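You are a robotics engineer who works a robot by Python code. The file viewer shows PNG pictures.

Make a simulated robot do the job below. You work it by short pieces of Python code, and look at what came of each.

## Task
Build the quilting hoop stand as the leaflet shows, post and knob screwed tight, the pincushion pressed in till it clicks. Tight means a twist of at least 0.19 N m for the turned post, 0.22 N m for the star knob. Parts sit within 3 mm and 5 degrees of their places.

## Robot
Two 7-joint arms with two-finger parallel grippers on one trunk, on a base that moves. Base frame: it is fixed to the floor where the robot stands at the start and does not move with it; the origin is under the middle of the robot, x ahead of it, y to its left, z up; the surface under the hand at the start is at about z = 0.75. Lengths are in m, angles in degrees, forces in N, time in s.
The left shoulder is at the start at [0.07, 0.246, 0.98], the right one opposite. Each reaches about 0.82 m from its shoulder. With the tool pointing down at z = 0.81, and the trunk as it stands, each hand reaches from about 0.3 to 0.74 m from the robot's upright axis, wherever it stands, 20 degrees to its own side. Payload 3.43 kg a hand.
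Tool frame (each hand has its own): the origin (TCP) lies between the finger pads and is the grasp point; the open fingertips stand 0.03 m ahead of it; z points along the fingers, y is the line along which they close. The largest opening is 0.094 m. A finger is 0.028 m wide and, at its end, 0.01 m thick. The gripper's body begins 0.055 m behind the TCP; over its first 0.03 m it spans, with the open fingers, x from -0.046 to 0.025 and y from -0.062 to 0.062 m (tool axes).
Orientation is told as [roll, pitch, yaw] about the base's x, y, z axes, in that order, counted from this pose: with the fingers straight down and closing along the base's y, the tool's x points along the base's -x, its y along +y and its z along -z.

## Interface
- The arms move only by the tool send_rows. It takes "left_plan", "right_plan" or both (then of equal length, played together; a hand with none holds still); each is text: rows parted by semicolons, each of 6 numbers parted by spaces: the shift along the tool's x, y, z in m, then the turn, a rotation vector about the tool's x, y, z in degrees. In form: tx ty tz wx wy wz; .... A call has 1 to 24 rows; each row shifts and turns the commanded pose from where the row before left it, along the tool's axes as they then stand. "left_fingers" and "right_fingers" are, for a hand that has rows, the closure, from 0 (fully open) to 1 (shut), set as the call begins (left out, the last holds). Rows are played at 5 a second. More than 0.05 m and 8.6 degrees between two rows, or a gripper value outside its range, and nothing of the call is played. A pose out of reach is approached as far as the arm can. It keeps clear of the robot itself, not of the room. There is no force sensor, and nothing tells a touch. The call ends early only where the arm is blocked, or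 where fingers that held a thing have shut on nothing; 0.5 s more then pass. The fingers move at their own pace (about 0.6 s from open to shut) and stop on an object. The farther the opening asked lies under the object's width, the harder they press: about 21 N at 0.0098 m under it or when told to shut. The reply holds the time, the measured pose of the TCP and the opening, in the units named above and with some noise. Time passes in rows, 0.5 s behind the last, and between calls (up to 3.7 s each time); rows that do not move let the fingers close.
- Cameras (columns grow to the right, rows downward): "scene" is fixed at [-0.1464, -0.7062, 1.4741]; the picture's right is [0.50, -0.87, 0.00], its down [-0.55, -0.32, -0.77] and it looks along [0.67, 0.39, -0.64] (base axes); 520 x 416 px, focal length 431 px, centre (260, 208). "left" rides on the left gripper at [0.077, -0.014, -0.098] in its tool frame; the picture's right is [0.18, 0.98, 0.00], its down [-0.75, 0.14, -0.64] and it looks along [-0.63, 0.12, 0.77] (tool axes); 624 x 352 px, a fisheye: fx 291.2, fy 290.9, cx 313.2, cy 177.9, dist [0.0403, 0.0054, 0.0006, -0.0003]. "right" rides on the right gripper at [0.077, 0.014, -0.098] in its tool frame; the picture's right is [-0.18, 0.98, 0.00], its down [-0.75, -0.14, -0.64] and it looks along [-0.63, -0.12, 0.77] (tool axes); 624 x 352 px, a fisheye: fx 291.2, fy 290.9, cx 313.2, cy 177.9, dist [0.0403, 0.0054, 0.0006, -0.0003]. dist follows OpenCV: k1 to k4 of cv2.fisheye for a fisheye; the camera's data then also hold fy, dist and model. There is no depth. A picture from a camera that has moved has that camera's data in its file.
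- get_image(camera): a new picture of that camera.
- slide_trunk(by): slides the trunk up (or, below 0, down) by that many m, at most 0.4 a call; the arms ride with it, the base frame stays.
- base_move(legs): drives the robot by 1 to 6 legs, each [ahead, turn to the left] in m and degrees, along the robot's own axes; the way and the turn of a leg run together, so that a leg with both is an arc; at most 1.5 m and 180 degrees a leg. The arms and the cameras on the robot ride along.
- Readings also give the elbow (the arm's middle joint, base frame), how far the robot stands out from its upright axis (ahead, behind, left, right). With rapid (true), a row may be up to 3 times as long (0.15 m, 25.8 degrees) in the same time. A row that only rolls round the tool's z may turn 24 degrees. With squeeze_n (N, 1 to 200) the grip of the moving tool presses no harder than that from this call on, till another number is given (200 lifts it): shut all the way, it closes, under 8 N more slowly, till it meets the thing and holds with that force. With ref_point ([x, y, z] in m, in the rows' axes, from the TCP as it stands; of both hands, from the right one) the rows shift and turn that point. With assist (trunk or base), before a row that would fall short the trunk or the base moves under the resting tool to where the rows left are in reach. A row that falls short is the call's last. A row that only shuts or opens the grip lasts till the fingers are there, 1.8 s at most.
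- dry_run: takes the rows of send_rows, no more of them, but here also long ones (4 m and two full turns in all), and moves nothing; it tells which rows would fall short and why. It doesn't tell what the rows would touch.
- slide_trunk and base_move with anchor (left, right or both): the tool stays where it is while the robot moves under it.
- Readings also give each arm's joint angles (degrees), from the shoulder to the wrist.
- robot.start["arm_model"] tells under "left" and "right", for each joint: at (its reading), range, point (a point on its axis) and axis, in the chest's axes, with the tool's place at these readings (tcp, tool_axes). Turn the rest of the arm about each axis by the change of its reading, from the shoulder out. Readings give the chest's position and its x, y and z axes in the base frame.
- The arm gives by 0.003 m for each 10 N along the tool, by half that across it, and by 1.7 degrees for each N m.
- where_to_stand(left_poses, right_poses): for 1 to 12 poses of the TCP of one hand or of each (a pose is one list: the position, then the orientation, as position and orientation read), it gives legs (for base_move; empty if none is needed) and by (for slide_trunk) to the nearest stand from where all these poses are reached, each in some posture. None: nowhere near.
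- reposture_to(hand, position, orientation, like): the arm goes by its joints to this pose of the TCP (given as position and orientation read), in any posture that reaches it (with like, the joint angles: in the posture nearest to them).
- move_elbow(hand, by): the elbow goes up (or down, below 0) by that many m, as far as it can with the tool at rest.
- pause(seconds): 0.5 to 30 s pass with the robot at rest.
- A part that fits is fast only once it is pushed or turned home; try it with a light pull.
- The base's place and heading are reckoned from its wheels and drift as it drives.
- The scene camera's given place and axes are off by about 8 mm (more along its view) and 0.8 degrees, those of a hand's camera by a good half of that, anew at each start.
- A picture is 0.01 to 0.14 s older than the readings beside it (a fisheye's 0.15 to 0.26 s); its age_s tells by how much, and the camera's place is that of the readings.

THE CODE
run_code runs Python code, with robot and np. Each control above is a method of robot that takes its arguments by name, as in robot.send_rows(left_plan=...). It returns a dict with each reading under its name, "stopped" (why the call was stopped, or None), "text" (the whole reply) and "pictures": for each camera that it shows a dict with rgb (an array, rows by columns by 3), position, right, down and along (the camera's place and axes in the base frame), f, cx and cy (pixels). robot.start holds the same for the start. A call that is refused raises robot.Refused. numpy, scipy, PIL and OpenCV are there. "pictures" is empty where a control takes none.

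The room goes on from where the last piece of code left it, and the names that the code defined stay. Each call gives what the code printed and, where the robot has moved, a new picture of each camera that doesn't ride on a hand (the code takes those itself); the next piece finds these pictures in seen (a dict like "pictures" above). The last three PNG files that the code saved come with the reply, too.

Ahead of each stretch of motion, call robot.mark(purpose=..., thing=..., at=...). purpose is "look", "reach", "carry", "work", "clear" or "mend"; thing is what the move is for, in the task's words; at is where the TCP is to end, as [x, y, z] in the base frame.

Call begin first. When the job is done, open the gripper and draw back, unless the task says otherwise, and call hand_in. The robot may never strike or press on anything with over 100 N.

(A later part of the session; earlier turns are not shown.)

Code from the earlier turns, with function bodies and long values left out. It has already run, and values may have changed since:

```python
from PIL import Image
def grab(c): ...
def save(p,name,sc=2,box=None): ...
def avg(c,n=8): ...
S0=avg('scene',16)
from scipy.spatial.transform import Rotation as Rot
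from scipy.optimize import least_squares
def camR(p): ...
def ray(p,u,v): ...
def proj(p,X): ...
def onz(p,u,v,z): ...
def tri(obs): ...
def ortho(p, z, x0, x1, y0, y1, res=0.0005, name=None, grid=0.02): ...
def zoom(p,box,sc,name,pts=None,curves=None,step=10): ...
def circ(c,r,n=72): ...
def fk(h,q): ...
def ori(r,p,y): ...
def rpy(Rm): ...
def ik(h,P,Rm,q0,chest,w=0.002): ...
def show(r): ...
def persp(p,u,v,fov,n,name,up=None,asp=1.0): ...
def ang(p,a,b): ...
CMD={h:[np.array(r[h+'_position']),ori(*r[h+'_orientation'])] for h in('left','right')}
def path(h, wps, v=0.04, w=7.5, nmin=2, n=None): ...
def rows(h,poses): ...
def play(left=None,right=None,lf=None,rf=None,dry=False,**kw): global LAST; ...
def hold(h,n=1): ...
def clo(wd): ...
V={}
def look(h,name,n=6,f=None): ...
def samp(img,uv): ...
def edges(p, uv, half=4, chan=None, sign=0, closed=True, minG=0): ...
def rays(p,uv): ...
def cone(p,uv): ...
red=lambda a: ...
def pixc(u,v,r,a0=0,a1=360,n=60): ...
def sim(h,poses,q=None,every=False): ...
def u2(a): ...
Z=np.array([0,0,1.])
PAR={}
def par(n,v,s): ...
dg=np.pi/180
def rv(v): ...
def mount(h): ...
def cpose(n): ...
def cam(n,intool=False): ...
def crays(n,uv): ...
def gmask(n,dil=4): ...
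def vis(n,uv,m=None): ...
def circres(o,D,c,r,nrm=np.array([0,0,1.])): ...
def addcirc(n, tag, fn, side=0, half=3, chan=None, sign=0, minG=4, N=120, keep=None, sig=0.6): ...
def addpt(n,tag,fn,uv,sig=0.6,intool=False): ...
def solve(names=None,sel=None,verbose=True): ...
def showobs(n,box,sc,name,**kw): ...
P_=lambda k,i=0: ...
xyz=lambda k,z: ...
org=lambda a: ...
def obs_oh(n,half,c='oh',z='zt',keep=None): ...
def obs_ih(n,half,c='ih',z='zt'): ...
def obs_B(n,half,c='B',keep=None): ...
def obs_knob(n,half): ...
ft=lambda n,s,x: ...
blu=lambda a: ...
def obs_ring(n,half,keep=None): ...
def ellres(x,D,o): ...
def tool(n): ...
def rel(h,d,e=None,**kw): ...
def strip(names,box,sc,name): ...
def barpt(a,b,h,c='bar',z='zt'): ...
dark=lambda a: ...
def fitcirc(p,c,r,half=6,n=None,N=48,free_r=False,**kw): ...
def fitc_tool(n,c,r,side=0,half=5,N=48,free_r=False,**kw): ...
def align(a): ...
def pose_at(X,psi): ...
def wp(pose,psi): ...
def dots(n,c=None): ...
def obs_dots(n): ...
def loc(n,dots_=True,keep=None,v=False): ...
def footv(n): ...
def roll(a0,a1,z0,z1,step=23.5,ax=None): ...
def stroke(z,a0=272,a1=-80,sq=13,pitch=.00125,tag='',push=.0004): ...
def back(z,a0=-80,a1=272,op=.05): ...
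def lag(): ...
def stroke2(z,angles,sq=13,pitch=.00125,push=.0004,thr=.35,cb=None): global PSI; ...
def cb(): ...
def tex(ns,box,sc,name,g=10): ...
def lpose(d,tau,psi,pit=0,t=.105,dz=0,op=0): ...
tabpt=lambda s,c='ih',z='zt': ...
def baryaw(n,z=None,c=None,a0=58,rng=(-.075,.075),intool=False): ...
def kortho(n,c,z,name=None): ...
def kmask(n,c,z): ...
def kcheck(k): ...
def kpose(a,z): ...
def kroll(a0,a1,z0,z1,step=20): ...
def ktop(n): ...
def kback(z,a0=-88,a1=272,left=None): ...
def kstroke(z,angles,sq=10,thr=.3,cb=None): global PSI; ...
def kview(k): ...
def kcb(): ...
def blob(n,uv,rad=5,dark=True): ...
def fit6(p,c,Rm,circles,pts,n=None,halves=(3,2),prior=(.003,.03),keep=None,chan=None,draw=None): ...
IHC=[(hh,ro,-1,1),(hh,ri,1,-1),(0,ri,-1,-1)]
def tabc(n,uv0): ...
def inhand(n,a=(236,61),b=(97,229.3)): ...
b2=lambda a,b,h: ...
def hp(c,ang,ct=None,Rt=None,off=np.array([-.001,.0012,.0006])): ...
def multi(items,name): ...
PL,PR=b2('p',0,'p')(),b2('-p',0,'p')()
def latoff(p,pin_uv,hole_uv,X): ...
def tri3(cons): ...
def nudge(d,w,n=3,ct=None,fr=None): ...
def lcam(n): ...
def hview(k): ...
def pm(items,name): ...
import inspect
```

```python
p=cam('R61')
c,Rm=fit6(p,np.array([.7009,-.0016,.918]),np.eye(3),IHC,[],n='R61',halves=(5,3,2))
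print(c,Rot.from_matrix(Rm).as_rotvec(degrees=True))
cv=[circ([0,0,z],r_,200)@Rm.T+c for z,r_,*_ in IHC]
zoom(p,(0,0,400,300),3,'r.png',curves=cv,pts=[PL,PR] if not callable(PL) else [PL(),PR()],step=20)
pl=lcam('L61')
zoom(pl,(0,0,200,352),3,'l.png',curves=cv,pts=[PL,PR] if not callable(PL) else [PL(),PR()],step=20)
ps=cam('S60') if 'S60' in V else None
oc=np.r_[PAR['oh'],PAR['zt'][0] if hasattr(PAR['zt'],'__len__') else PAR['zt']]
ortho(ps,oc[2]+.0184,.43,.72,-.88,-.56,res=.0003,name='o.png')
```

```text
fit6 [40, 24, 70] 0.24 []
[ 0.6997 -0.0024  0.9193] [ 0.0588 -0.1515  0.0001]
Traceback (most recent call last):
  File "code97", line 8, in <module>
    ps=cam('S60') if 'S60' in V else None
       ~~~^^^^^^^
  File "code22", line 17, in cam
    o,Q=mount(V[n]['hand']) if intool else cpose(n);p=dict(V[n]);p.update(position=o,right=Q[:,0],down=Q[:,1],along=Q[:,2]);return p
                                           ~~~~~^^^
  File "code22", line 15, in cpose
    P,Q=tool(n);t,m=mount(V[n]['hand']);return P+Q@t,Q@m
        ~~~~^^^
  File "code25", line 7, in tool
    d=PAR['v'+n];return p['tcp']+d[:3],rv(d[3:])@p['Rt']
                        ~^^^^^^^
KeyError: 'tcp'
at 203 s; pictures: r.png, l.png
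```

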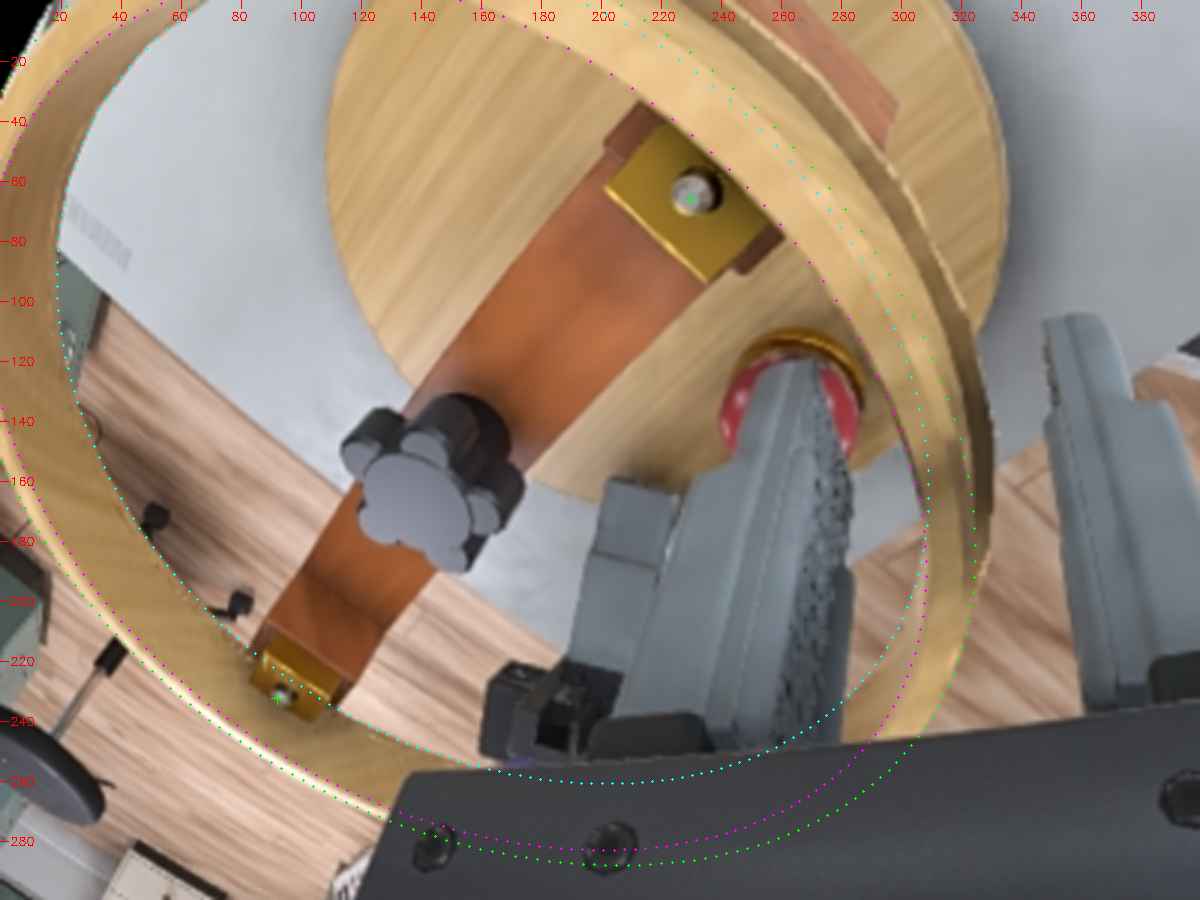

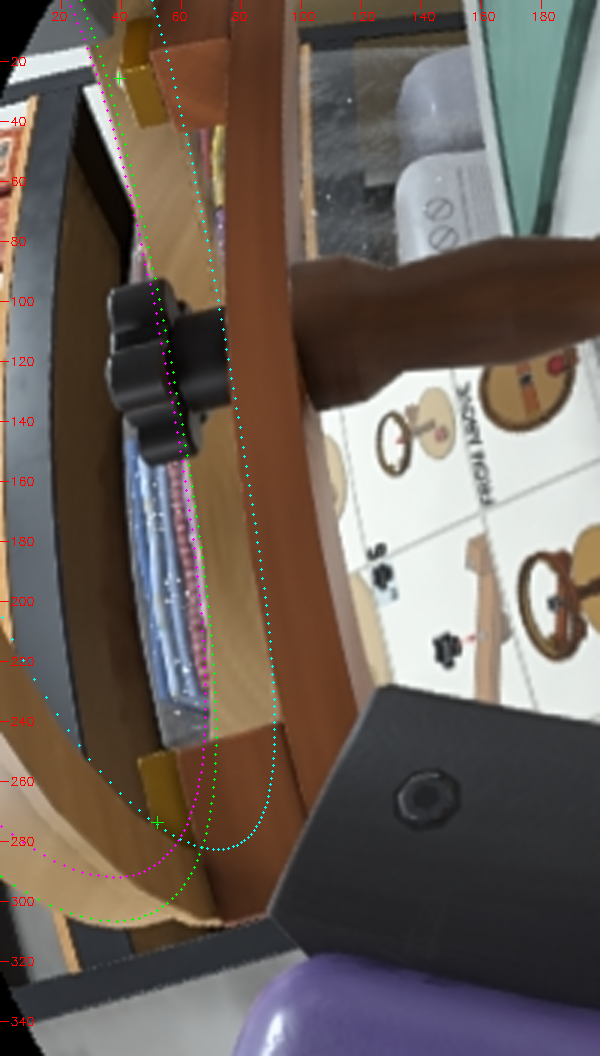

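```python
PAR.pop('vS60',None)
IH=(c.copy(),Rm.copy())
print([k for k in V if k.startswith('S')], [k for k in PAR if not k.startswith('v')])
for th in (20,35,50):
    g=oc+.1165*u2(th)
    ps_=th+90
    P1=path('right',[(CMD['right'][0]+[0,0,.04],(0,0,118)),([.61,-.12,1.01],(0,0,118)),([.63,-.36,.98],(0,0,(118+ps_)/2)),([g[0],g[1],.85],(0,0,ps_))])
    print(th,g,len(P1));q=sim('right',P1,every=(th==20))
    keep=[x.copy() for x in CMD['right']]
    CMD['right']=list(P1[-1]);P2=path('right',[([g[0],g[1],.795],(0,0,ps_))]);q=sim('right',P2,q)
    CMD['right']=list(P2[-1])
    def gp(cx,cy,z,rot): return (np.array([cx,cy,z])+.1165*u2(th+rot),(0,0,ps_+rot))
    P3=path('right',[gp(oc[0],oc[1],.84,0),gp(.62,-.55,.92,-25),gp(.66,-.3,.99,-70),gp(.70,0,1.0,-121.5)]);print(len(P3));q=sim('right',P3,q,every=(th==20))
    CMD['right']=keep
```

```text
['S60'] ['mright', 'mleft', 'zt', 'oh', 'ohd', 'ih', 'ihd', 'B', 'Bd', 'ring', 'ringd', 'knob', 'knobd', 'fd', 'zb', 'sth', 'post', 'postd', 'bar', 'bard', 'dot0', 'dot1', 'dot2', 'dot3', 'dot4', 'dot5', 'tab', 'bar2', 'zb2']
Traceback (most recent call last):
  File "code98", line 5, in <module>
    g=oc+.1165*u2(th)
      ^^
NameError: name 'oc' is not defined
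at 203 s; pictures: none, as the robot has not moved
```

```python
oc=np.r_[PAR['oh'],P_('zt')];print(oc,u2(20))
for th in (20,35,50):
    g=oc+.1165*u2(th)
    ps_=th+90
    P1=path('right',[(CMD['right'][0]+[0,0,.04],(0,0,118)),([.61,-.12,1.01],(0,0,118)),([.63,-.36,.98],(0,0,(118+ps_)/2)),([g[0],g[1],.85],(0,0,ps_))])
    print(th,g,len(P1));q=sim('right',P1,every=(th==20))
    keep=[x.copy() for x in CMD['right']]
    try:
        CMD['right']=list(P1[-1]);P2=path('right',[([g[0],g[1],.795],(0,0,ps_))]);q=sim('right',P2,q)
        CMD['right']=list(P2[-1])
        def gp(cx,cy,z,rot): return (np.array([cx,cy,z])+.1165*u2(th+rot),(0,0,ps_+rot))
        P3=path('right',[gp(oc[0],oc[1],.84,0),gp(.62,-.55,.92,-25),gp(.66,-.3,.99,-70),gp(.70,0,1.0,-121.5)]);print(len(P3));q=sim('right',P3,q,every=(th==20))
    finally: CMD['right']=keep
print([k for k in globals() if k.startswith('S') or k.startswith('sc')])
```

```text
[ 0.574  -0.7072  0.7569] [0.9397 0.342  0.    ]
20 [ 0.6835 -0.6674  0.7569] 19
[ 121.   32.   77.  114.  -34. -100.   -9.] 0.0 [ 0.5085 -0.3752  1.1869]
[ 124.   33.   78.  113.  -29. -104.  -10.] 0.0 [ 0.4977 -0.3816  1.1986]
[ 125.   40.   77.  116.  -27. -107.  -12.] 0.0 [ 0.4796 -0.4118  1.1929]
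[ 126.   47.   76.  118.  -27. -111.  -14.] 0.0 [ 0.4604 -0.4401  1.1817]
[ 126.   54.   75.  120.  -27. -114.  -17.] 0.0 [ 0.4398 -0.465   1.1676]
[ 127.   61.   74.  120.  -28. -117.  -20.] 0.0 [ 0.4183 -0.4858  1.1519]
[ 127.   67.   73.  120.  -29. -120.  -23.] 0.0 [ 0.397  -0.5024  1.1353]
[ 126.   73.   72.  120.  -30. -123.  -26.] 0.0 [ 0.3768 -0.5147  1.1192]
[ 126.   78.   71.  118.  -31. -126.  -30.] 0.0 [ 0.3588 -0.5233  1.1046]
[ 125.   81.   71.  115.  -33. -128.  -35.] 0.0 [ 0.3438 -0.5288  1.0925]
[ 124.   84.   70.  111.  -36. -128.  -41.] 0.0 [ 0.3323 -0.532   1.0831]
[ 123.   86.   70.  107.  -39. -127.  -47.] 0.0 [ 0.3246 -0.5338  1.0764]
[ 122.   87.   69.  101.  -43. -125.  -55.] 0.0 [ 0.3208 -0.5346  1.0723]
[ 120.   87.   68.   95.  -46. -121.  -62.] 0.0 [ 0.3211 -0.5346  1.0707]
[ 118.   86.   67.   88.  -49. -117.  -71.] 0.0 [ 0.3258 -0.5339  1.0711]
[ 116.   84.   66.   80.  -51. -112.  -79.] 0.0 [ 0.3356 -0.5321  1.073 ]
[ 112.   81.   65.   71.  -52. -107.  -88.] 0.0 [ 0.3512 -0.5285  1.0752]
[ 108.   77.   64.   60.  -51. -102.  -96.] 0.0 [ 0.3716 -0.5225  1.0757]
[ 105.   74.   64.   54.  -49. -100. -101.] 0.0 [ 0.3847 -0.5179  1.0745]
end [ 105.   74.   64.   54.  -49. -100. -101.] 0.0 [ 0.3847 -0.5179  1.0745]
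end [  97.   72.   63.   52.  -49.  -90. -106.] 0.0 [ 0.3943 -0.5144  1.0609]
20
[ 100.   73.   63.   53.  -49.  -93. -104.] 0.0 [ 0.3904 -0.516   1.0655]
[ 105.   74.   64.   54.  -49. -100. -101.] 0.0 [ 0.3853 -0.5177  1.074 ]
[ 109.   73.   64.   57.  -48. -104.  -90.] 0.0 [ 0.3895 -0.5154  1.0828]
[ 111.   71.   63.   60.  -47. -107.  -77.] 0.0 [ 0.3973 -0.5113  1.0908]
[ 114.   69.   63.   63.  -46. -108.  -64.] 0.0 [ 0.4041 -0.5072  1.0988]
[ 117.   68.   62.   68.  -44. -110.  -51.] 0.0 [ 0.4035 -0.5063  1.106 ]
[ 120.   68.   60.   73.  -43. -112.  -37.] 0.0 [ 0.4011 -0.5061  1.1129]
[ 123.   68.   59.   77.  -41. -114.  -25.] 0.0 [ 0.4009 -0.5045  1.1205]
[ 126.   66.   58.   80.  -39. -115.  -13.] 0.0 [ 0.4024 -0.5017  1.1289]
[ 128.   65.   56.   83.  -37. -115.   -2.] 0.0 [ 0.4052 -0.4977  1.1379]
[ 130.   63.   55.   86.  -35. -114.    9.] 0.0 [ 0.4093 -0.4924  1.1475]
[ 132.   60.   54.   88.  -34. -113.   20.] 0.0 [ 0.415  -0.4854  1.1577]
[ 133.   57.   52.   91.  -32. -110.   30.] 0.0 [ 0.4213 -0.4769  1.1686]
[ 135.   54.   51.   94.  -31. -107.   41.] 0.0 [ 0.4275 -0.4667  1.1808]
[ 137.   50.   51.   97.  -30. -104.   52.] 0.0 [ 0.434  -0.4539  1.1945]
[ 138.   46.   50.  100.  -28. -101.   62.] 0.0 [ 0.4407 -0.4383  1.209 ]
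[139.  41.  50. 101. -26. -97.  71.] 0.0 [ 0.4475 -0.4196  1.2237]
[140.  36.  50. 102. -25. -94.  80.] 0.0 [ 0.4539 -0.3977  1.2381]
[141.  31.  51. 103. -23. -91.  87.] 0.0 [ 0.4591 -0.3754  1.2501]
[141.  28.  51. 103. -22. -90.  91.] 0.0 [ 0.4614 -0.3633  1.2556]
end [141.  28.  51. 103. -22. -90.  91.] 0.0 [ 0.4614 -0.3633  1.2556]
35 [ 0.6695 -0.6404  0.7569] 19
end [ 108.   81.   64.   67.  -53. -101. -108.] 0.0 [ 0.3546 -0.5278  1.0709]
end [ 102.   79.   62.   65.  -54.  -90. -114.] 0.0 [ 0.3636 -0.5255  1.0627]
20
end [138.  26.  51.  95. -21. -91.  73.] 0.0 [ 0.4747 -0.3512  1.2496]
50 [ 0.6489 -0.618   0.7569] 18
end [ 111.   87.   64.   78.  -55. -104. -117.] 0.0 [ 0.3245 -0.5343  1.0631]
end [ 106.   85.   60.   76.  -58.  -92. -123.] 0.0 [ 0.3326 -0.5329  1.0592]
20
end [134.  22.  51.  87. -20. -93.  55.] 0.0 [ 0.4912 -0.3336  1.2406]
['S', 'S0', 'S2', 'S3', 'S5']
at 203 s; pictures: none, as the robot has not moved
```

```python
am=robot.start['arm_model']['right']
print([j['range'] for j in (am['joints'] if 'joints' in am else [])] or am)
th=25;g=oc+.1165*u2(th);ps_=th+90
P1=path('right',[(CMD['right'][0]+[0,0,.04],(0,0,118)),([.61,-.12,1.005],(0,0,118)),([.635,-.36,.95],(0,0,(118+ps_)/2)),([g[0],g[1],.85],(0,0,ps_))])
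print([p[0].round(3) for p in P1[:5]]);sim('right',P1)
play(right=P1,dry=True)
multi([(S0,(350,215,520,340),4,{}),(V['S60'],(350,215,520,340),4,{})],'z.png')
```

```text
{'at': [86.16, 118.25, 117.76, 135.42, -21.53, -133.59, 69.56], 'range': [[-66.0, 170.0], [-23.0, 147.0], [-147.0, 147.0], [2.0, 144.0], [-164.0, 164.0], [-164.0, 164.0], [-172.0, 172.0]], 'point': [[0.0699, -0.1769, 0.0001], [0.0699, -0.2461, 0.0001], [0.0289, -0.3227, 0.0029], [-0.0428, -0.5136, 0.0215], [0.0612, -0.5051, 0.0595], [0.2668, -0.4293, 0.1203], [0.2669, -0.4293, 0.0653]], 'axis': [[0.0, -1.0, 0.0001], [-0.0669, -0.0001, -0.9978], [-0.4722, -0.8809, 0.0318], [-0.3503, 0.2206, 0.9103], [0.9041, 0.3335, 0.2671], [0.8121, -0.3022, -0.4992], [0.0008, -0.0013, -1.0]], 'slides': [False, False, False, False, False, False, False], 'tcp': [0.267, -0.4295, -0.0697], 'tool_axes': [[-1.0, -0.001, -0.0008], [-0.001, 1.0, -0.0013], [0.0008, -0.0013, -1.0]]}
[array([ 0.605, -0.054,  0.97 ]), array([ 0.606, -0.063,  0.999]), array([ 0.608, -0.101,  1.004]), array([ 0.612, -0.139,  1.004]), array([ 0.615, -0.177,  1.   ])]
end [ 106.   76.   65.   59.  -51. -101. -103.] 0.0 [ 0.3745 -0.5217  1.0731]
19 every row is in reach
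at 203 s; pictures: scene, z.png
```

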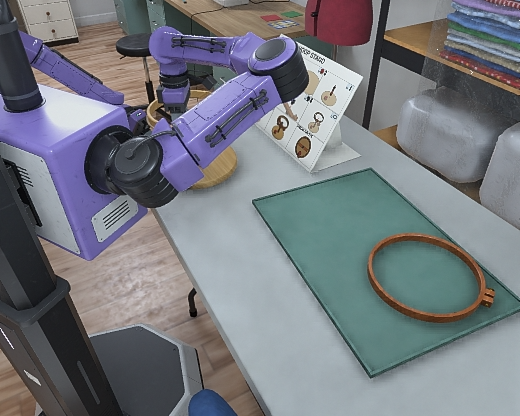

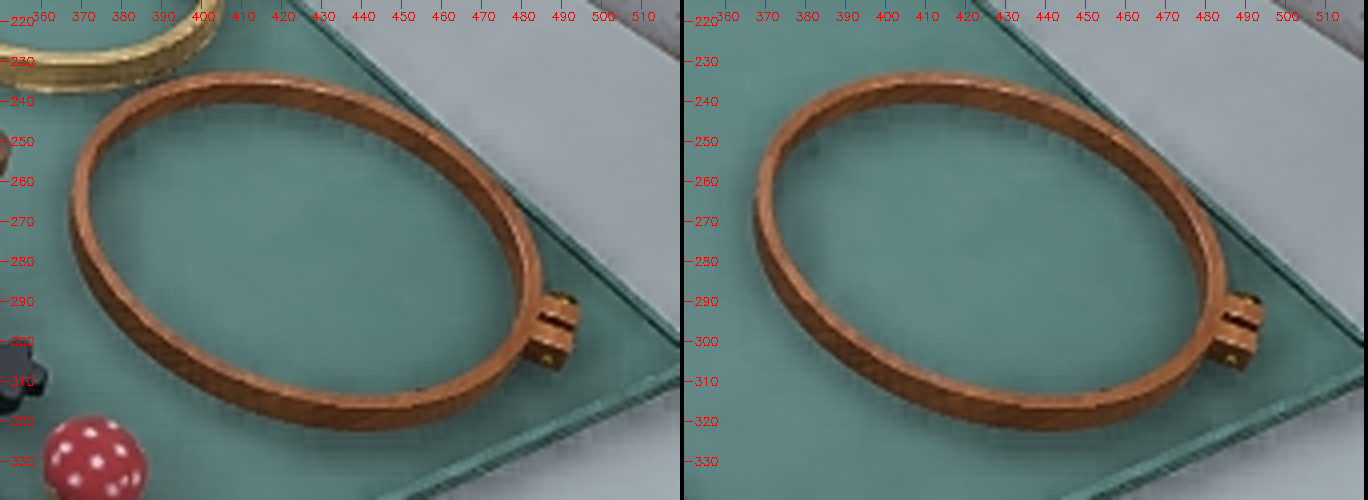

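```python
robot.mark(purpose='reach',thing='outer hoop',at=[float(g[0]),float(g[1]),0.794])
P1=path('right',[(CMD['right'][0]+[0,0,.04],(0,0,118)),([.61,-.12,1.005],(0,0,118)),([.635,-.36,.95],(0,0,(118+ps_)/2)),([g[0],g[1],.84],(0,0,ps_))])
play(right=P1)
look('right','R62',f='r.png');look('scene','S62',f='s.png')
zoom(V['S62'],(120,60,280,200),6,'s.png')
```

```text
right n 19 t 207.7 [0.6773, -0.6585, 0.8382] [0.0, -0.1, 114.7] open 0.0361 err mm [-2.3 -0.5 -1.8] [ 0.1  0.  -0.3] q [106.2, 76.3, 62.2, 58.8, -50.4, -98.1, -103.9] el [0.374, -0.5238, 1.0711]
at 208 s; pictures: scene, r.png, s.png
```

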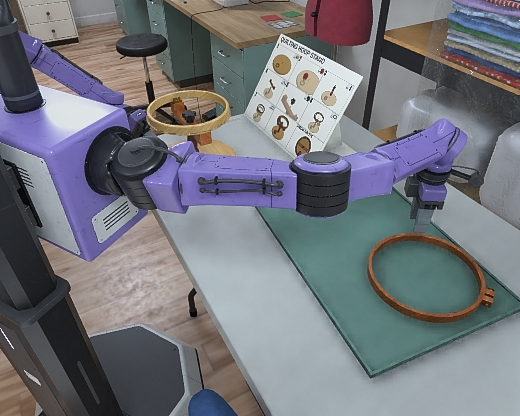

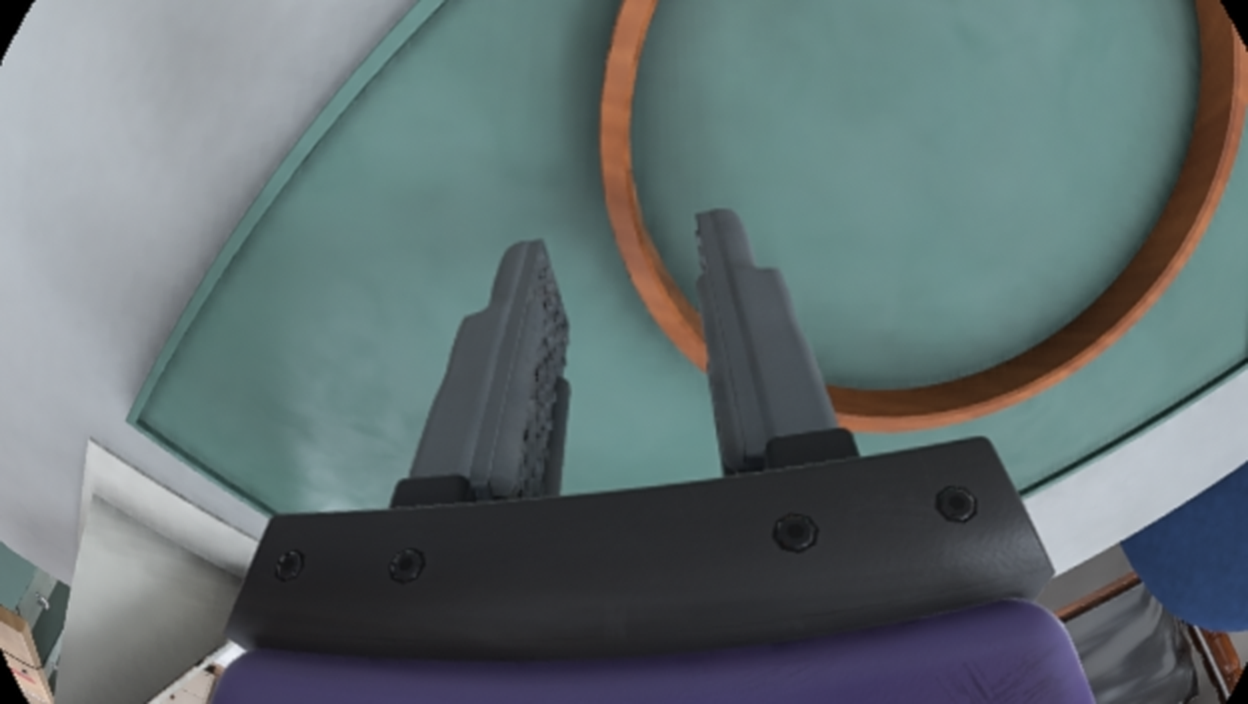

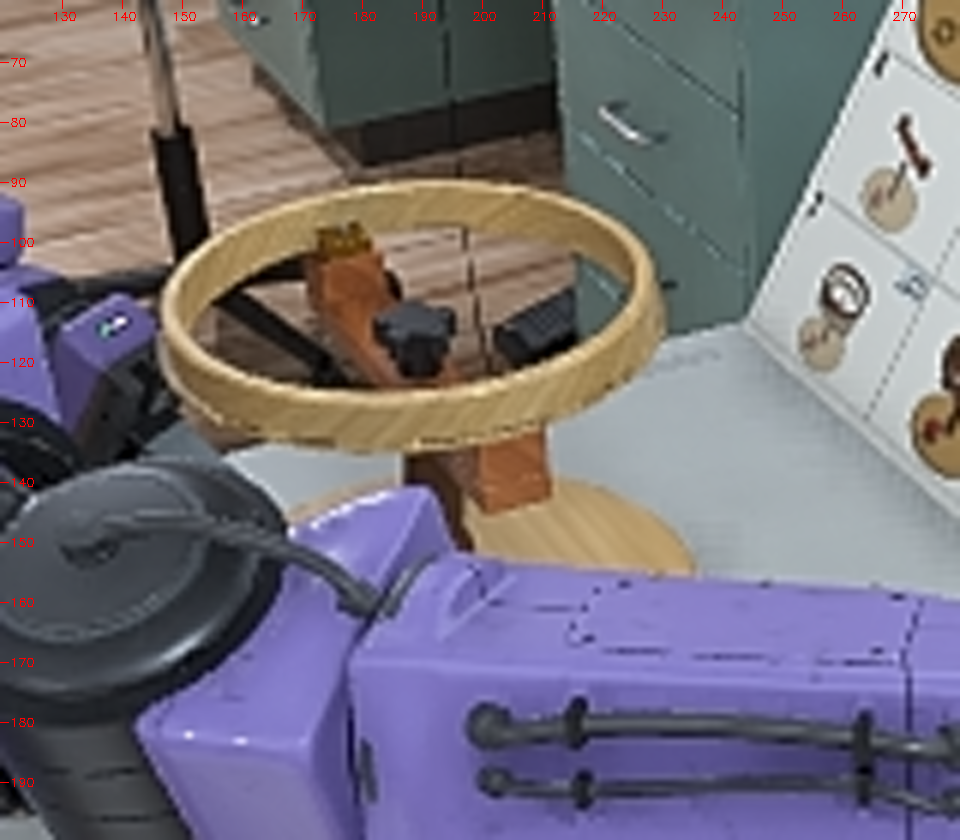

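```python
ri,ro,ho=PAR['ohd']
OHC=[(ho,ro,-1,1),(ho,ri,1,-1),(0,ri,-1,-1),(0,ro,1,1)]
p=cam('R62')
c,Rm=fit6(p,oc.copy(),np.eye(3),OHC,[],n='R62',halves=(5,3,2),chan=org)
print(c,Rot.from_matrix(Rm).as_rotvec(degrees=True))
cv=[circ([0,0,z],r_,200)@Rm.T+c for z,r_,*_ in OHC]
P,Q=tool('R62')
tips=[P+Q@np.array([x,y,z]) for x in(-.014,0,.014) for y in(-.018,.018) for z in (.03,.018)]
zoom(p,(180,0,624,270),3,'r.png',curves=cv,pts=tips,step=20)
print('hoop in tool',Q.T@(c-P))
print([k for k in V if k[0]=='R'][:12])
for n in V:
    if n[0]=='R' and 'tcp' in V[n]:
        uv=proj(cam(n),oc+.131*u2(-90.5)+[0,0,.018])
        if vis(n,uv[None])[0]: print(n,uv.round(),np.linalg.norm(cam(n)['position']-(oc+.131*u2(-90.5))).round(3))
```

```text
fit6 [60, 4, 68] 0.08 []
[ 0.5736 -0.7085  0.7583] [-0.4926  0.2872 -0.    ]
hoop in tool [0.0022 0.1151 0.0799]
['R2', 'R3', 'R4', 'R5', 'R6', 'R7', 'R8', 'R9', 'R10', 'R11', 'R12', 'R13']
R2 [ 83. 171.] 0.561
R3 [ 45. 104.] 0.374
R4 [ 10. 136.] 0.334
R5 [ 19. 129.] 0.344
R6 [ 18. 129.] 0.313
at 208 s; pictures: r.png
```

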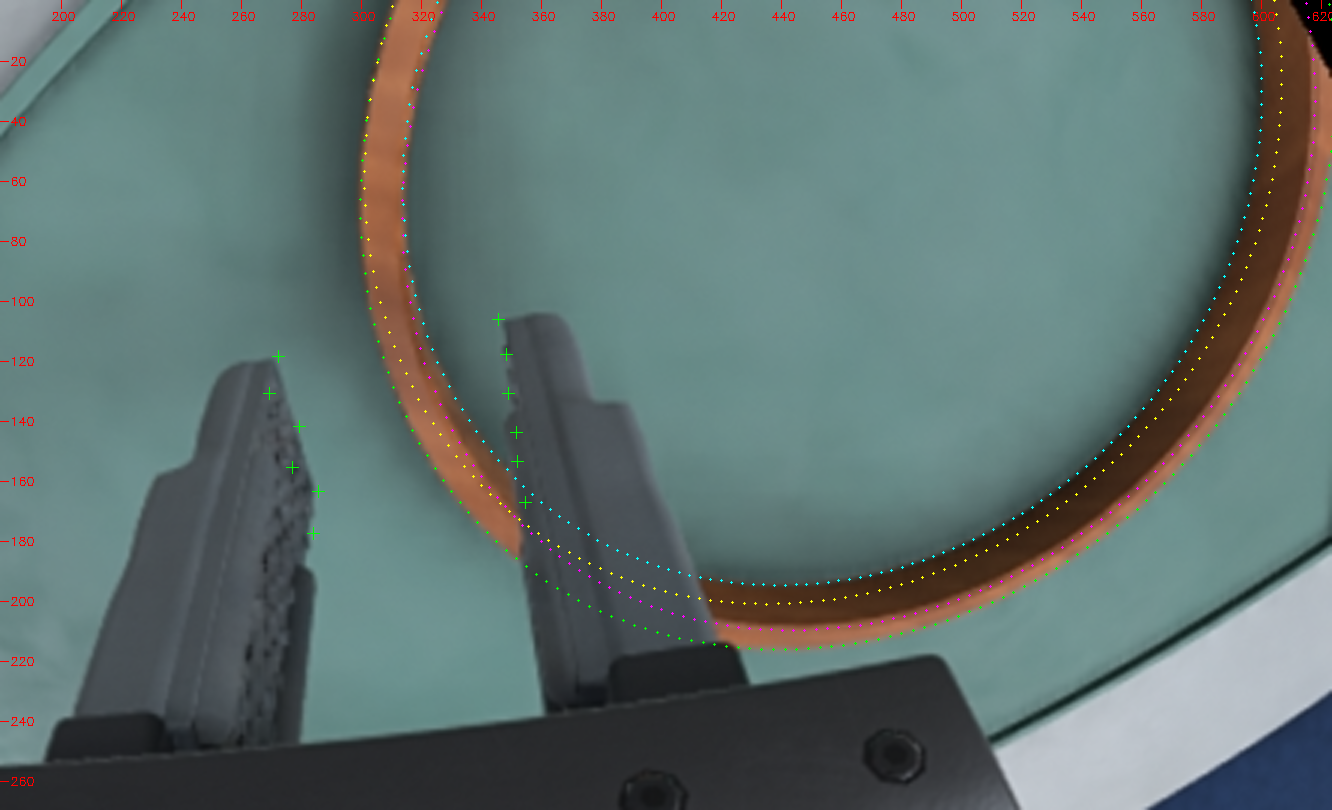

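```python
ims=[]
cs,Rs=fit6(V['S60'],oc+[0,0,0],np.eye(3),OHC,[],halves=(8,4,2,1.5),chan=org,prior=(.02,.005))
print(cs,Rot.from_matrix(Rs).as_rotvec(degrees=True))
ps=dict(V['S60']);ps['position']=ps['position']+oc-cs
for p in (cam('R3'),cam('R5'),cam('R6'),ps):
    ims.append(ortho(p,oc[2]+ho,.53,.62,-.87,-.80,res=.0002,grid=.01))
Image.fromarray(np.hstack(ims)).save('o.png')
# scene camera yaw check: inner hoop on the stand
zoom(ps,(120,60,280,200),6,'s.png',curves=[circ([.7005,-.0018,.9402],.1071,100)])
```

```text
fit6 [78, 64, 79, 64] 0.06 []
[ 0.5778 -0.6987  0.7592] [-0.4274 -0.1971  0.0002]
at 208 s; pictures: o.png, s.png
```

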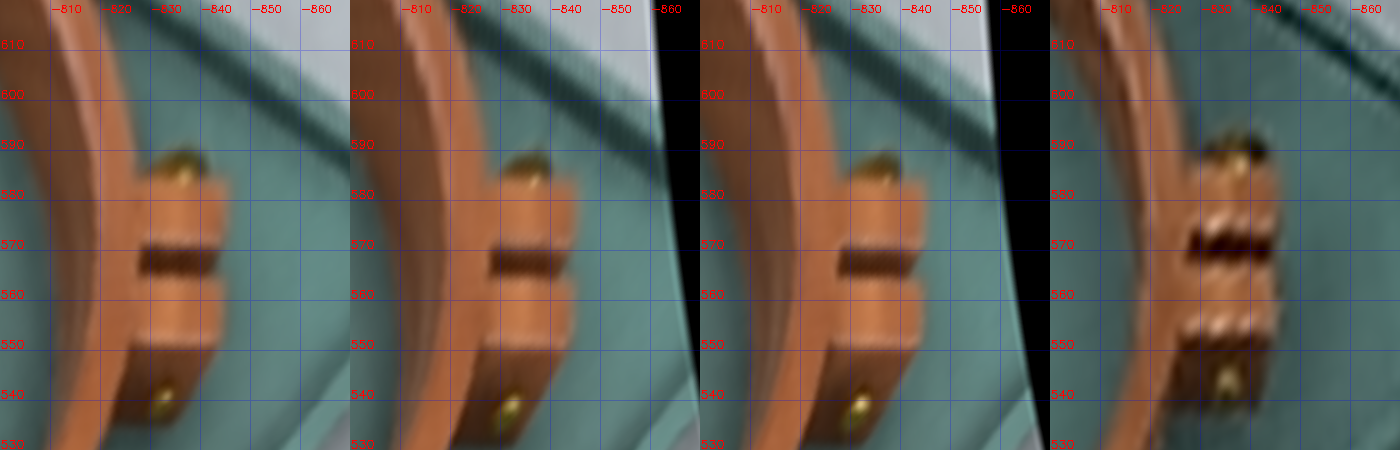

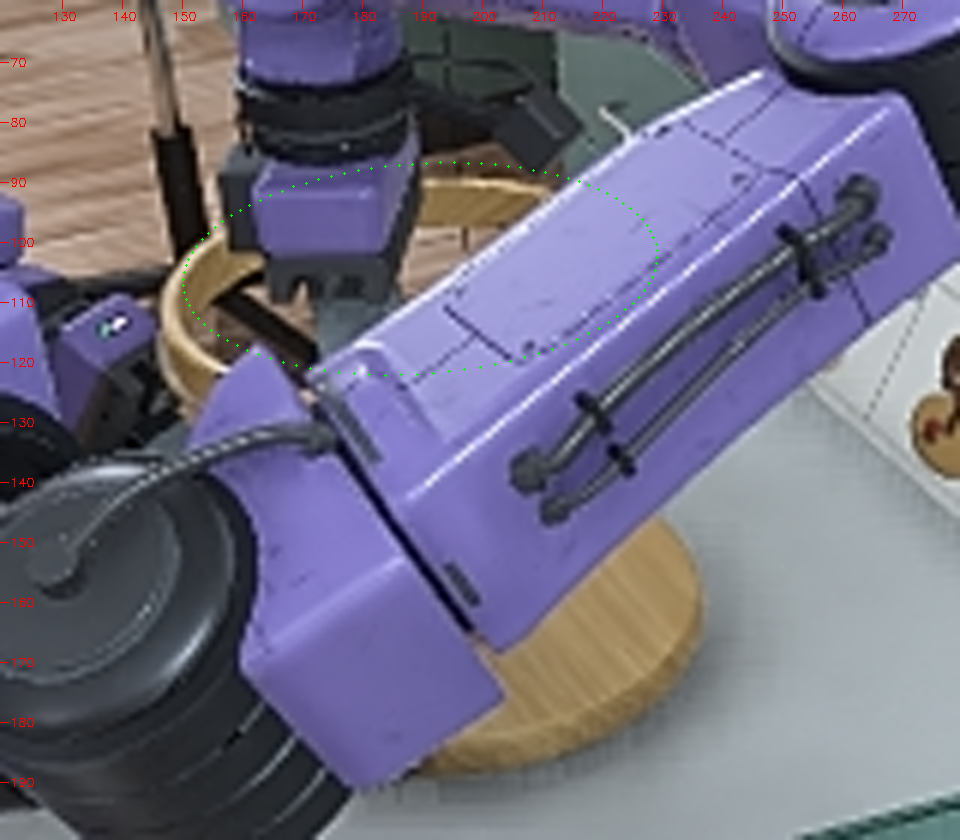

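```python
d=Q@np.array([.002,-.0009,0]);d[2]=-.0442
play(right=rel('right',d,n=4))
look('right','R63',f='r.png')
p=cam('R63');c,Rm=fit6(p,oc.copy(),np.eye(3),OHC,[],n='R63',halves=(5,3,2),chan=org)
P,Q=tool('R63');print(c,Rot.from_matrix(Rm).as_rotvec(degrees=True),'in tool',Q.T@(c-P),'rim top',Q.T@(c+Rm@(.1165*u2(25)+Z*ho)-P))
```

```text
right n 4 t 209.0 [0.6803, -0.6585, 0.7941] [0.0, 0.0, 114.7] open 0.0361 err mm [-1.   0.9 -1.7] [ 0.   0.  -0.3] q [100.3, 73.7, 59.9, 55.6, -49.4, -89.5, -109.1] el [0.3866, -0.5164, 1.0657]
fit6 [38, 8, 36] 0.09 []
[ 0.5739 -0.7064  0.7573] [-0.3346  0.2134 -0.    ] in tool [-0.001   0.1167  0.0368] rim top [-0.0017  0.0001  0.0191]
at 209 s; pictures: scene, r.png
```

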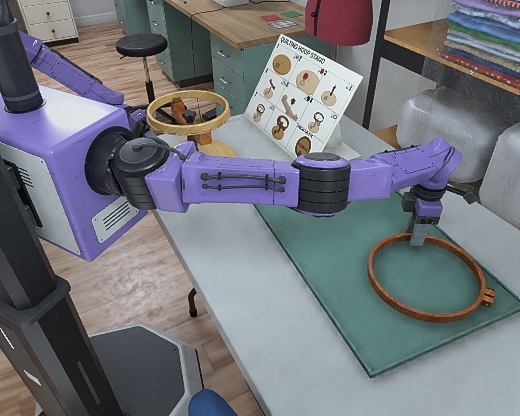

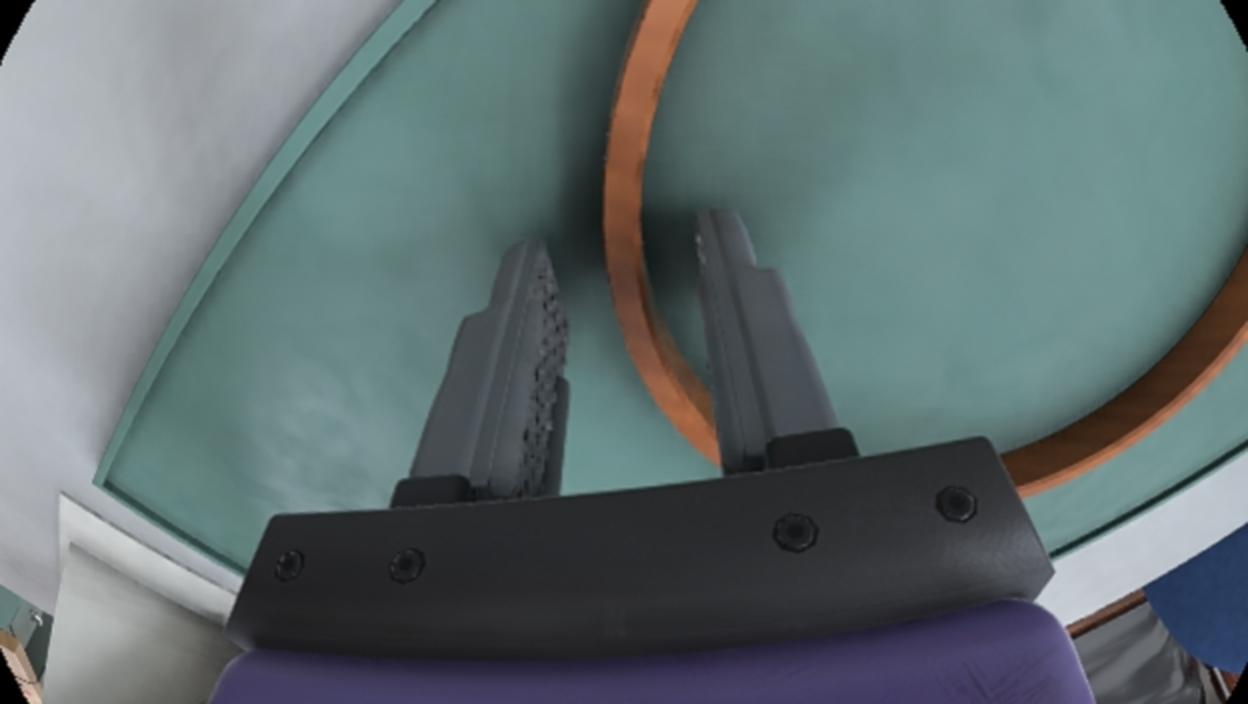

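```python
play(right=hold('right',1),rf=1.0)
look('right','R64',f='r0.png');look('scene','S64',f='/tmp/s.bmp')
robot.mark(purpose='carry',thing='outer hoop',at=[0.69,-0.118,0.97])
play(right=rel('right',[0,0,.04],n=4))
look('right','R65',f='r.png');look('scene','S65',f='/tmp/s.bmp')
ct,Rt=Q.T@(c-P),Q.T@Rm
for n in('R64','R65'):
    ct,Rt=fit6(cam(n,True),ct,Rt,OHC,[],n=n,halves=(8,5,3,2),chan=org);print(n,ct,Rt[:,2])
multi([(V['S64'],(350,190,520,340),4,{}),(V['S65'],(350,190,520,340),4,{})],'z.png')
```

```text
right n 1 t 209.8 [0.6806, -0.6583, 0.794] [0.0, 0.0, 114.7] open 0.0079 err mm [-0.7  1.1 -1.8] [ 0.   0.  -0.3] q [100.3, 73.6, 59.9, 55.6, -49.4, -89.5, -109.0] el [0.3866, -0.5164, 1.0657]
right n 4 t 211.3 [0.6816, -0.6589, 0.8352] [-0.3, 0.0, 114.8] open 0.0079 err mm [ 0.3  0.5 -0.6] [ 0.1 -0.3 -0.2] q [106.7, 75.4, 60.4, 57.7, -49.6, -97.0, -104.9] el [0.3773, -0.5191, 1.0726]
fit6 [21, 7, 26] 0.08 []
R64 [0.0002 0.1163 0.0359] [-0.0002 -0.0059 -1.    ]
fit6 [21, 8, 27] 0.09 []
R65 [0.0015 0.116  0.0358] [-0.0038  0.0159 -0.9999]
at 211 s; pictures: scene, r0.png, r.png, z.png
```

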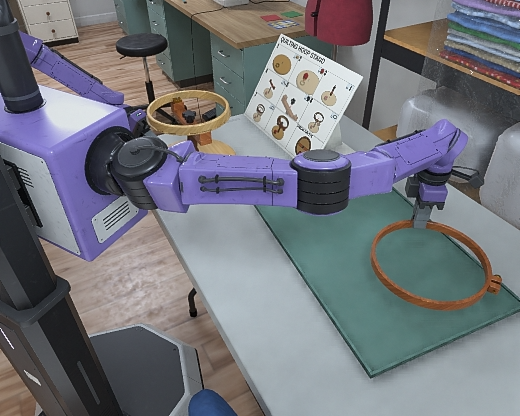

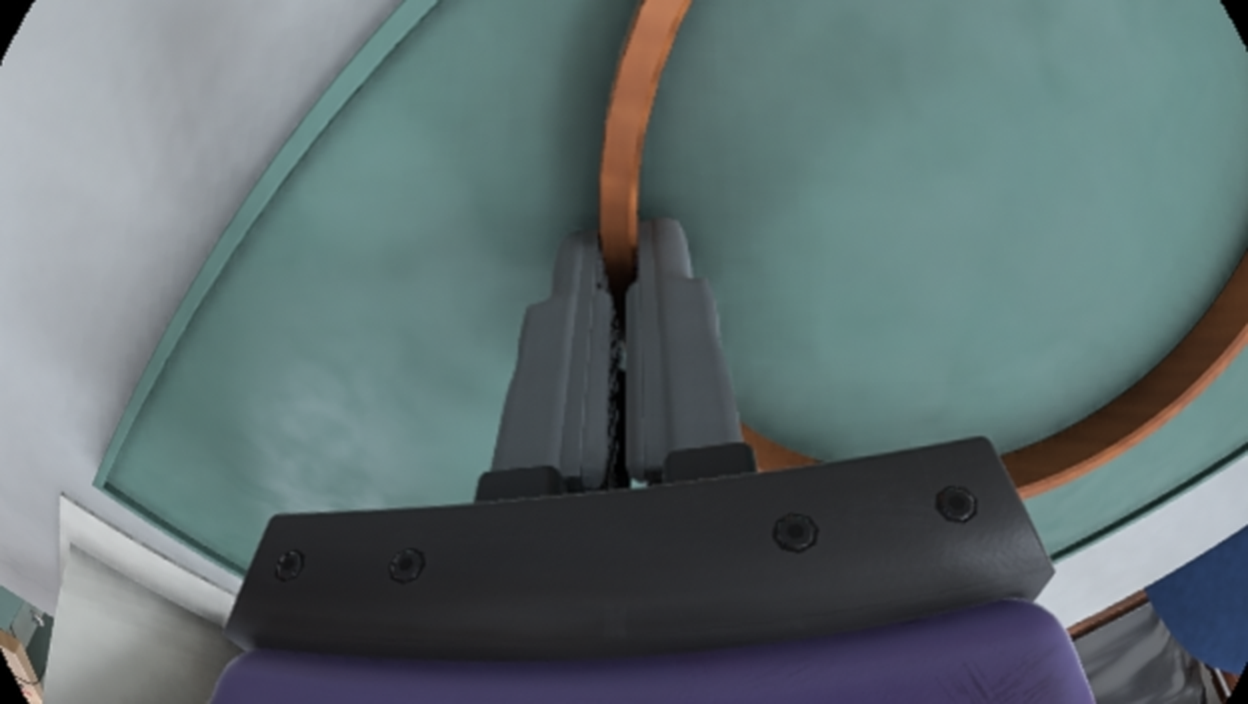

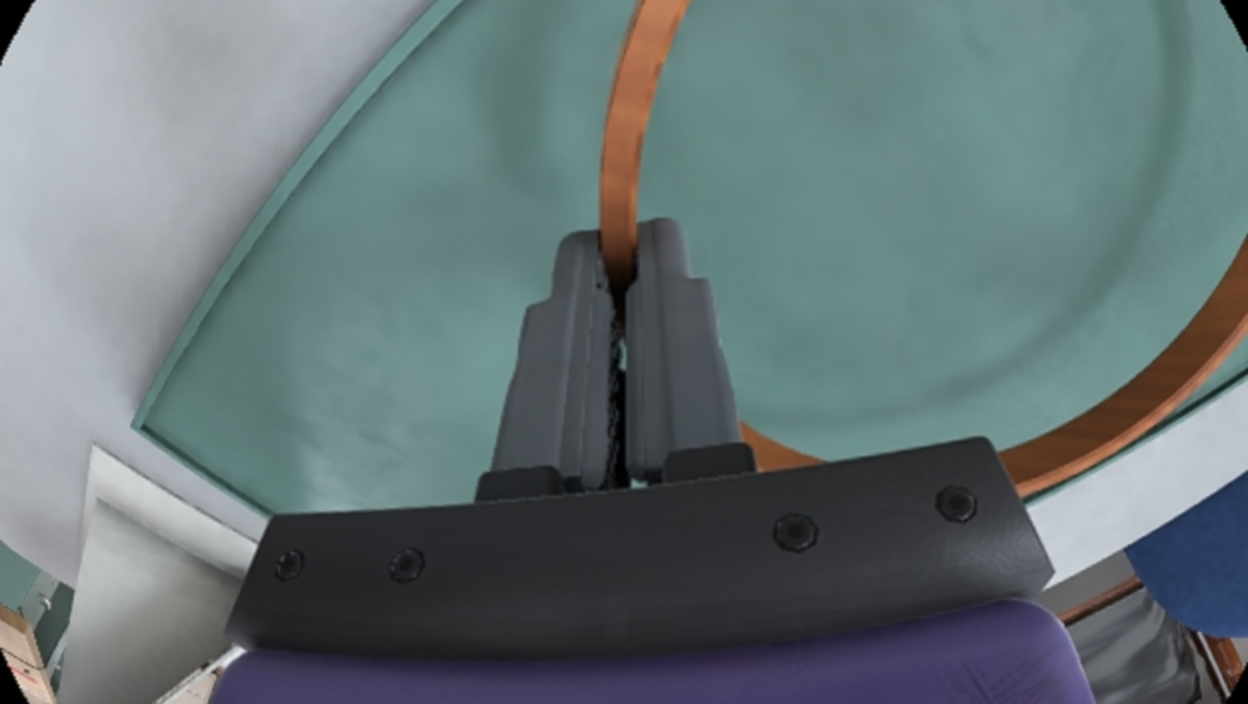

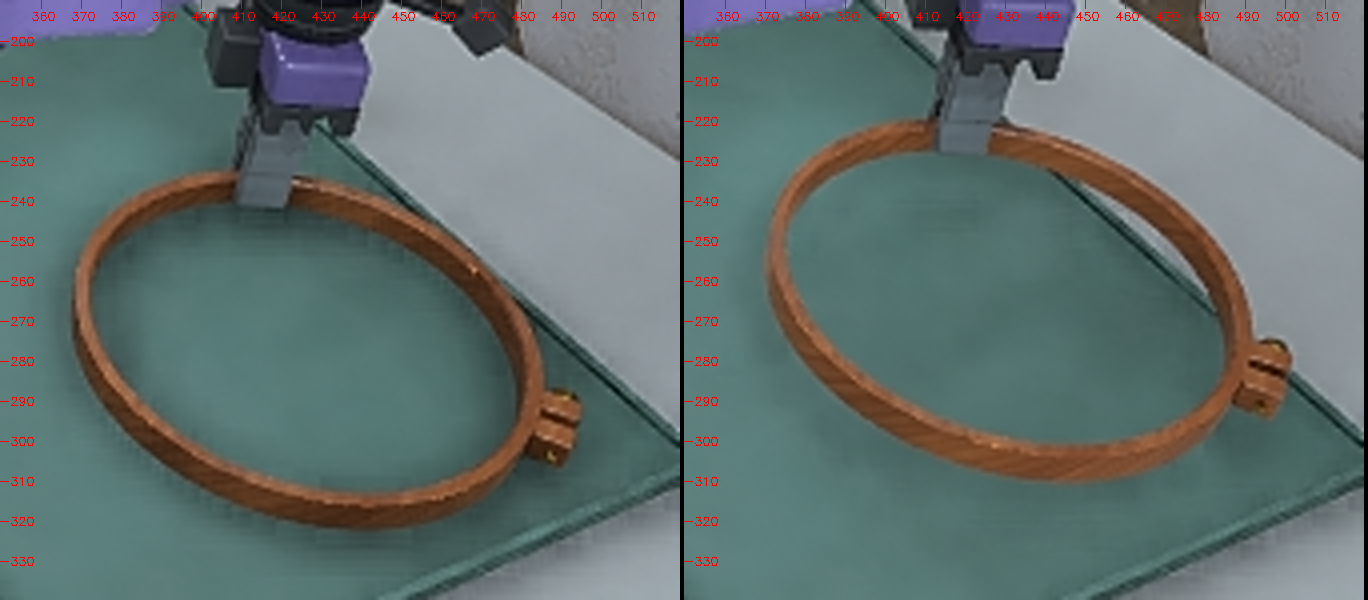

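```python
for n in('S60','S64','S65'):
    cs_,Rs_=fit6(V[n],cs+[0,0,.04*(n=='S65')],Rs,OHC,[],halves=(4,2,1.5),chan=org,prior=(.02,.03))
    print(n,cs_-cs,Rot.from_matrix(Rs_).as_rotvec(degrees=True), cs_+Rs_@(.1165*u2(25))-cs-.1165*u2(25))
def grab(p,c,Rm,circles,hf,n=None,chan=None,N=400,keep=None,minG=6):
    E=[];o=p['position']
    for z,r_,side,sg in circles:
        Xl=circ([0,0,z],r_,N);X=Xl@Rm.T+c;uv=proj(p,X);ok=vis(n,uv) if n else np.ones(len(X),bool)
        ol=Rm.T@(o-c);f=(Xl[:,:2]*(ol-Xl)[:,:2]).sum(1)/r_/np.linalg.norm(ol-Xl,axis=1)
        if side: ok&=f*side>.03
        if keep: ok&=keep(uv,Xl)
        e,k,g_=edges(p,uv,hf,chan,sg if chan else 0,minG=minG);ok&=k
        if ok.sum()>2: E.append((z,r_,rays(p,e[ok])))
    return E
def fitg(p,c,Rm,circles,piv,sig,n=None,chan=None,halves=(4,2),keep=None):
    c0,R0=c.copy(),Rm.copy();x=np.zeros(6);sig=np.array(sig);o=p['position']
    def po(x): W=rv(x[3:]*sig[3:]);return piv+x[:3]*sig[:3]+W@(c0-piv),W@R0
    for hf in halves:
        E=grab(p,c,Rm,circles,hf,n,chan,keep=keep)
        def f(x):
            cc,RR=po(x);return np.r_[np.concatenate([circres(o,D,cc+RR[:,2]*z,r_,RR[:,2])*.6 for z,r_,D in E]),x*.4]
        s=least_squares(f,x,loss='cauchy',f_scale=.5);x=s.x;c,Rm=po(x)
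    print('fitg',[len(D) for *_,D in E],round(np.median(abs(s.fun))/.6,2),(x[:3]*sig[:3]*1e3).round(2),(x[3:]*sig[3:]/dg).round(2))
    return c,Rm
P,Q=tool('R64');piv=np.array([0,0,.024])
ct=np.array([0,.1162,.0371]);Rt=Q.T
ct,Rt=fitg(cam('R64',True),ct,Rt,OHC,piv,[1e-5,.0005,.001,.002,.002,.02],'R64',org);print(ct,Rt[:,2])
ct,Rt=fitg(cam('R65',True),ct,Rt,OHC,piv,[1e-5,.0001,.0001,.03,.01,.005],'R65',org);print(ct,Rt[:,2])
c2,R2_=ct.copy(),Rt.copy()
print(Rot.from_matrix(tool('R65')[1]@R2_).as_rotvec(degrees=True))
```

```text
fit6 [78, 64, 80, 64] 0.06 []
S60 [ 0.0005 -0.     -0.0005] [-0.5288 -0.282   0.0004] [ 0.0005 -0.     -0.0004]
fit6 [72, 64, 73, 64] 0.05 []
S64 [ 0.0018 -0.0006 -0.0003] [-0.5629 -0.2118  0.    ] [ 0.0018 -0.0006 -0.0004]
fit6 [72, 64, 74, 64] 0.06 []
S65 [0.0015 0.     0.0392] [-0.1041 -0.9466  0.0033] [0.0015 0.0001 0.0408]
fitg [59, 22, 71, 6] 0.09 [-0.   -0.08  0.48] [-0.56 -0.05  0.2 ]
[-0.0004  0.1162  0.0364] [ 0.0008 -0.0098 -1.    ]
fitg [59, 24, 73, 8] 0.16 [0.   0.01 0.01] [ 0.72 -0.12 -0.18]
[-0.0001  0.1161  0.0379] [ 0.0029  0.0028 -1.    ]
[ 0.344  -0.3463  0.085 ]
at 211 s; pictures: none, as the robot has not moved
```

```python
W=rv(np.array([.3*dg,0,0]));c2=piv+W@(ct-piv);R2_=W@Rt;print(c2,R2_[:,2])
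def ow(c_,a): return wp(hp(c_,a,c2,R2_),115+a)
P3=path('right',[ow([.60,-.53,.905],-30),ow([.645,-.30,.972],-70),ow([.693,-.04,.975],-115),ow([.7003,-.002,.954],-120.3)],v=.035,w=7)
print(len(P3));sim('right',P3)
for P_t,Q_t in P3: print(P_t.round(3),(P_t+Q_t@c2).round(3),np.round(rpy(Q_t),1))
play(right=P3,dry=True)
```

```text
[-0.0001  0.116   0.0385] [ 0.0029  0.008  -1.    ]
20
end [140.  27.  49. 101. -22. -88.  82.] 0.0 [ 0.4663 -0.36    1.2529]
[ 0.685 -0.65   0.847] [ 0.578 -0.694  0.809] [  0.1   0.  112.4]
[ 0.694 -0.629  0.869] [ 0.583 -0.663  0.831] [  0.2   0.1 107.1]
[ 0.702 -0.605  0.893] [ 0.588 -0.628  0.855] [  0.3   0.1 101. ]
[ 0.71  -0.58   0.915] [ 0.594 -0.589  0.877] [ 0.4  0.1 94.5]
[ 0.715 -0.553  0.935] [ 0.599 -0.548  0.897] [ 0.5  0.2 87.6]
[ 0.719 -0.526  0.951] [ 0.604 -0.508  0.914] [ 0.5  0.2 80.7]
[ 0.722 -0.5    0.967] [ 0.61  -0.468  0.93 ] [ 0.5  0.2 73.8]
[ 0.724 -0.474  0.982] [ 0.617 -0.428  0.945] [ 0.5  0.2 66.9]
[ 0.726 -0.447  0.995] [ 0.625 -0.389  0.957] [ 0.5  0.2 60. ]
[ 0.727 -0.419  1.004] [ 0.634 -0.349  0.966] [ 0.5  0.2 53.1]
[ 0.728 -0.39   1.009] [ 0.644 -0.31   0.971] [ 0.5  0.2 46.1]
[ 0.727 -0.359  1.01 ] [ 0.653 -0.269  0.972] [ 0.5  0.2 39.2]
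[ 0.723 -0.328  1.01 ] [ 0.661 -0.23   0.973] [ 0.5  0.2 32.3]
[ 0.718 -0.295  1.011] [ 0.668 -0.19   0.973] [ 0.5  0.2 25.4]
[ 0.711 -0.262  1.011] [ 0.674 -0.151  0.974] [ 0.5  0.2 18.5]
[ 0.705 -0.228  1.012] [ 0.681 -0.114  0.974] [ 0.5  0.2 11.9]
[ 0.699 -0.194  1.012] [ 0.687 -0.078  0.974] [0.5 0.2 5.7]
[ 0.694 -0.159  1.012] [ 0.694 -0.043  0.974] [0.5 0.2 0. ]
[ 0.691 -0.132  1.   ] [ 0.699 -0.016  0.962] [ 0.5  0.2 -4. ]
[ 0.69  -0.119  0.991] [ 0.701 -0.003  0.953] [ 0.5  0.2 -5.6]
20 every row is in reach
at 211 s; pictures: scene
```

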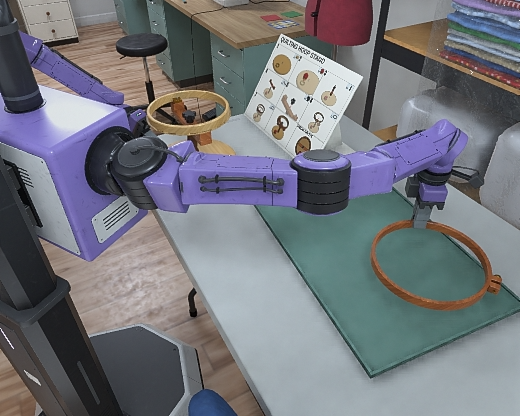

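```python
P3=path('right',[ow([.60,-.53,.905],-30),ow([.645,-.30,.972],-70),ow([.693,-.04,.975],-115),ow([.7003,-.002,.954],-120.8)],v=.035,w=6.5)
play(right=P3)
look('right','R66',f='r.png');look('left','L66',f='l.png');look('scene','S66',f='/tmp/s.bmp')
zoom(V['S66'],(110,40,270,180),6,'s.png')
```

```text
right n 21 t 216.1 [0.6894, -0.1174, 0.9912] [0.3, 0.5, -5.9] open 0.0079 err mm [0.4 1.5 0.2] [-0.1  0.3  0.2] q [137.4, 29.0, 52.7, 100.2, -23.5, -90.9, 85.3] el [0.4745, -0.3656, 1.2465]
Traceback (most recent call last):
  File "code108", line 3, in <module>
    look('right','R66',f='r.png');look('left','L66',f='l.png');look('scene','S66',f='/tmp/s.bmp')
    ~~~~^^^^^^^^^^^^^^^^^^^^^^^^^
  File "code11", line 40, in look
    p=avg(h,n);p['hand']=h
  File "code2", line 3, in avg
    ps=[grab(c) for _ in range(n)]
        ~~~~^^^
TypeError: grab() missing 4 required positional arguments: 'c', 'Rm', 'circles', and 'hf'
at 216 s; pictures: scene
```

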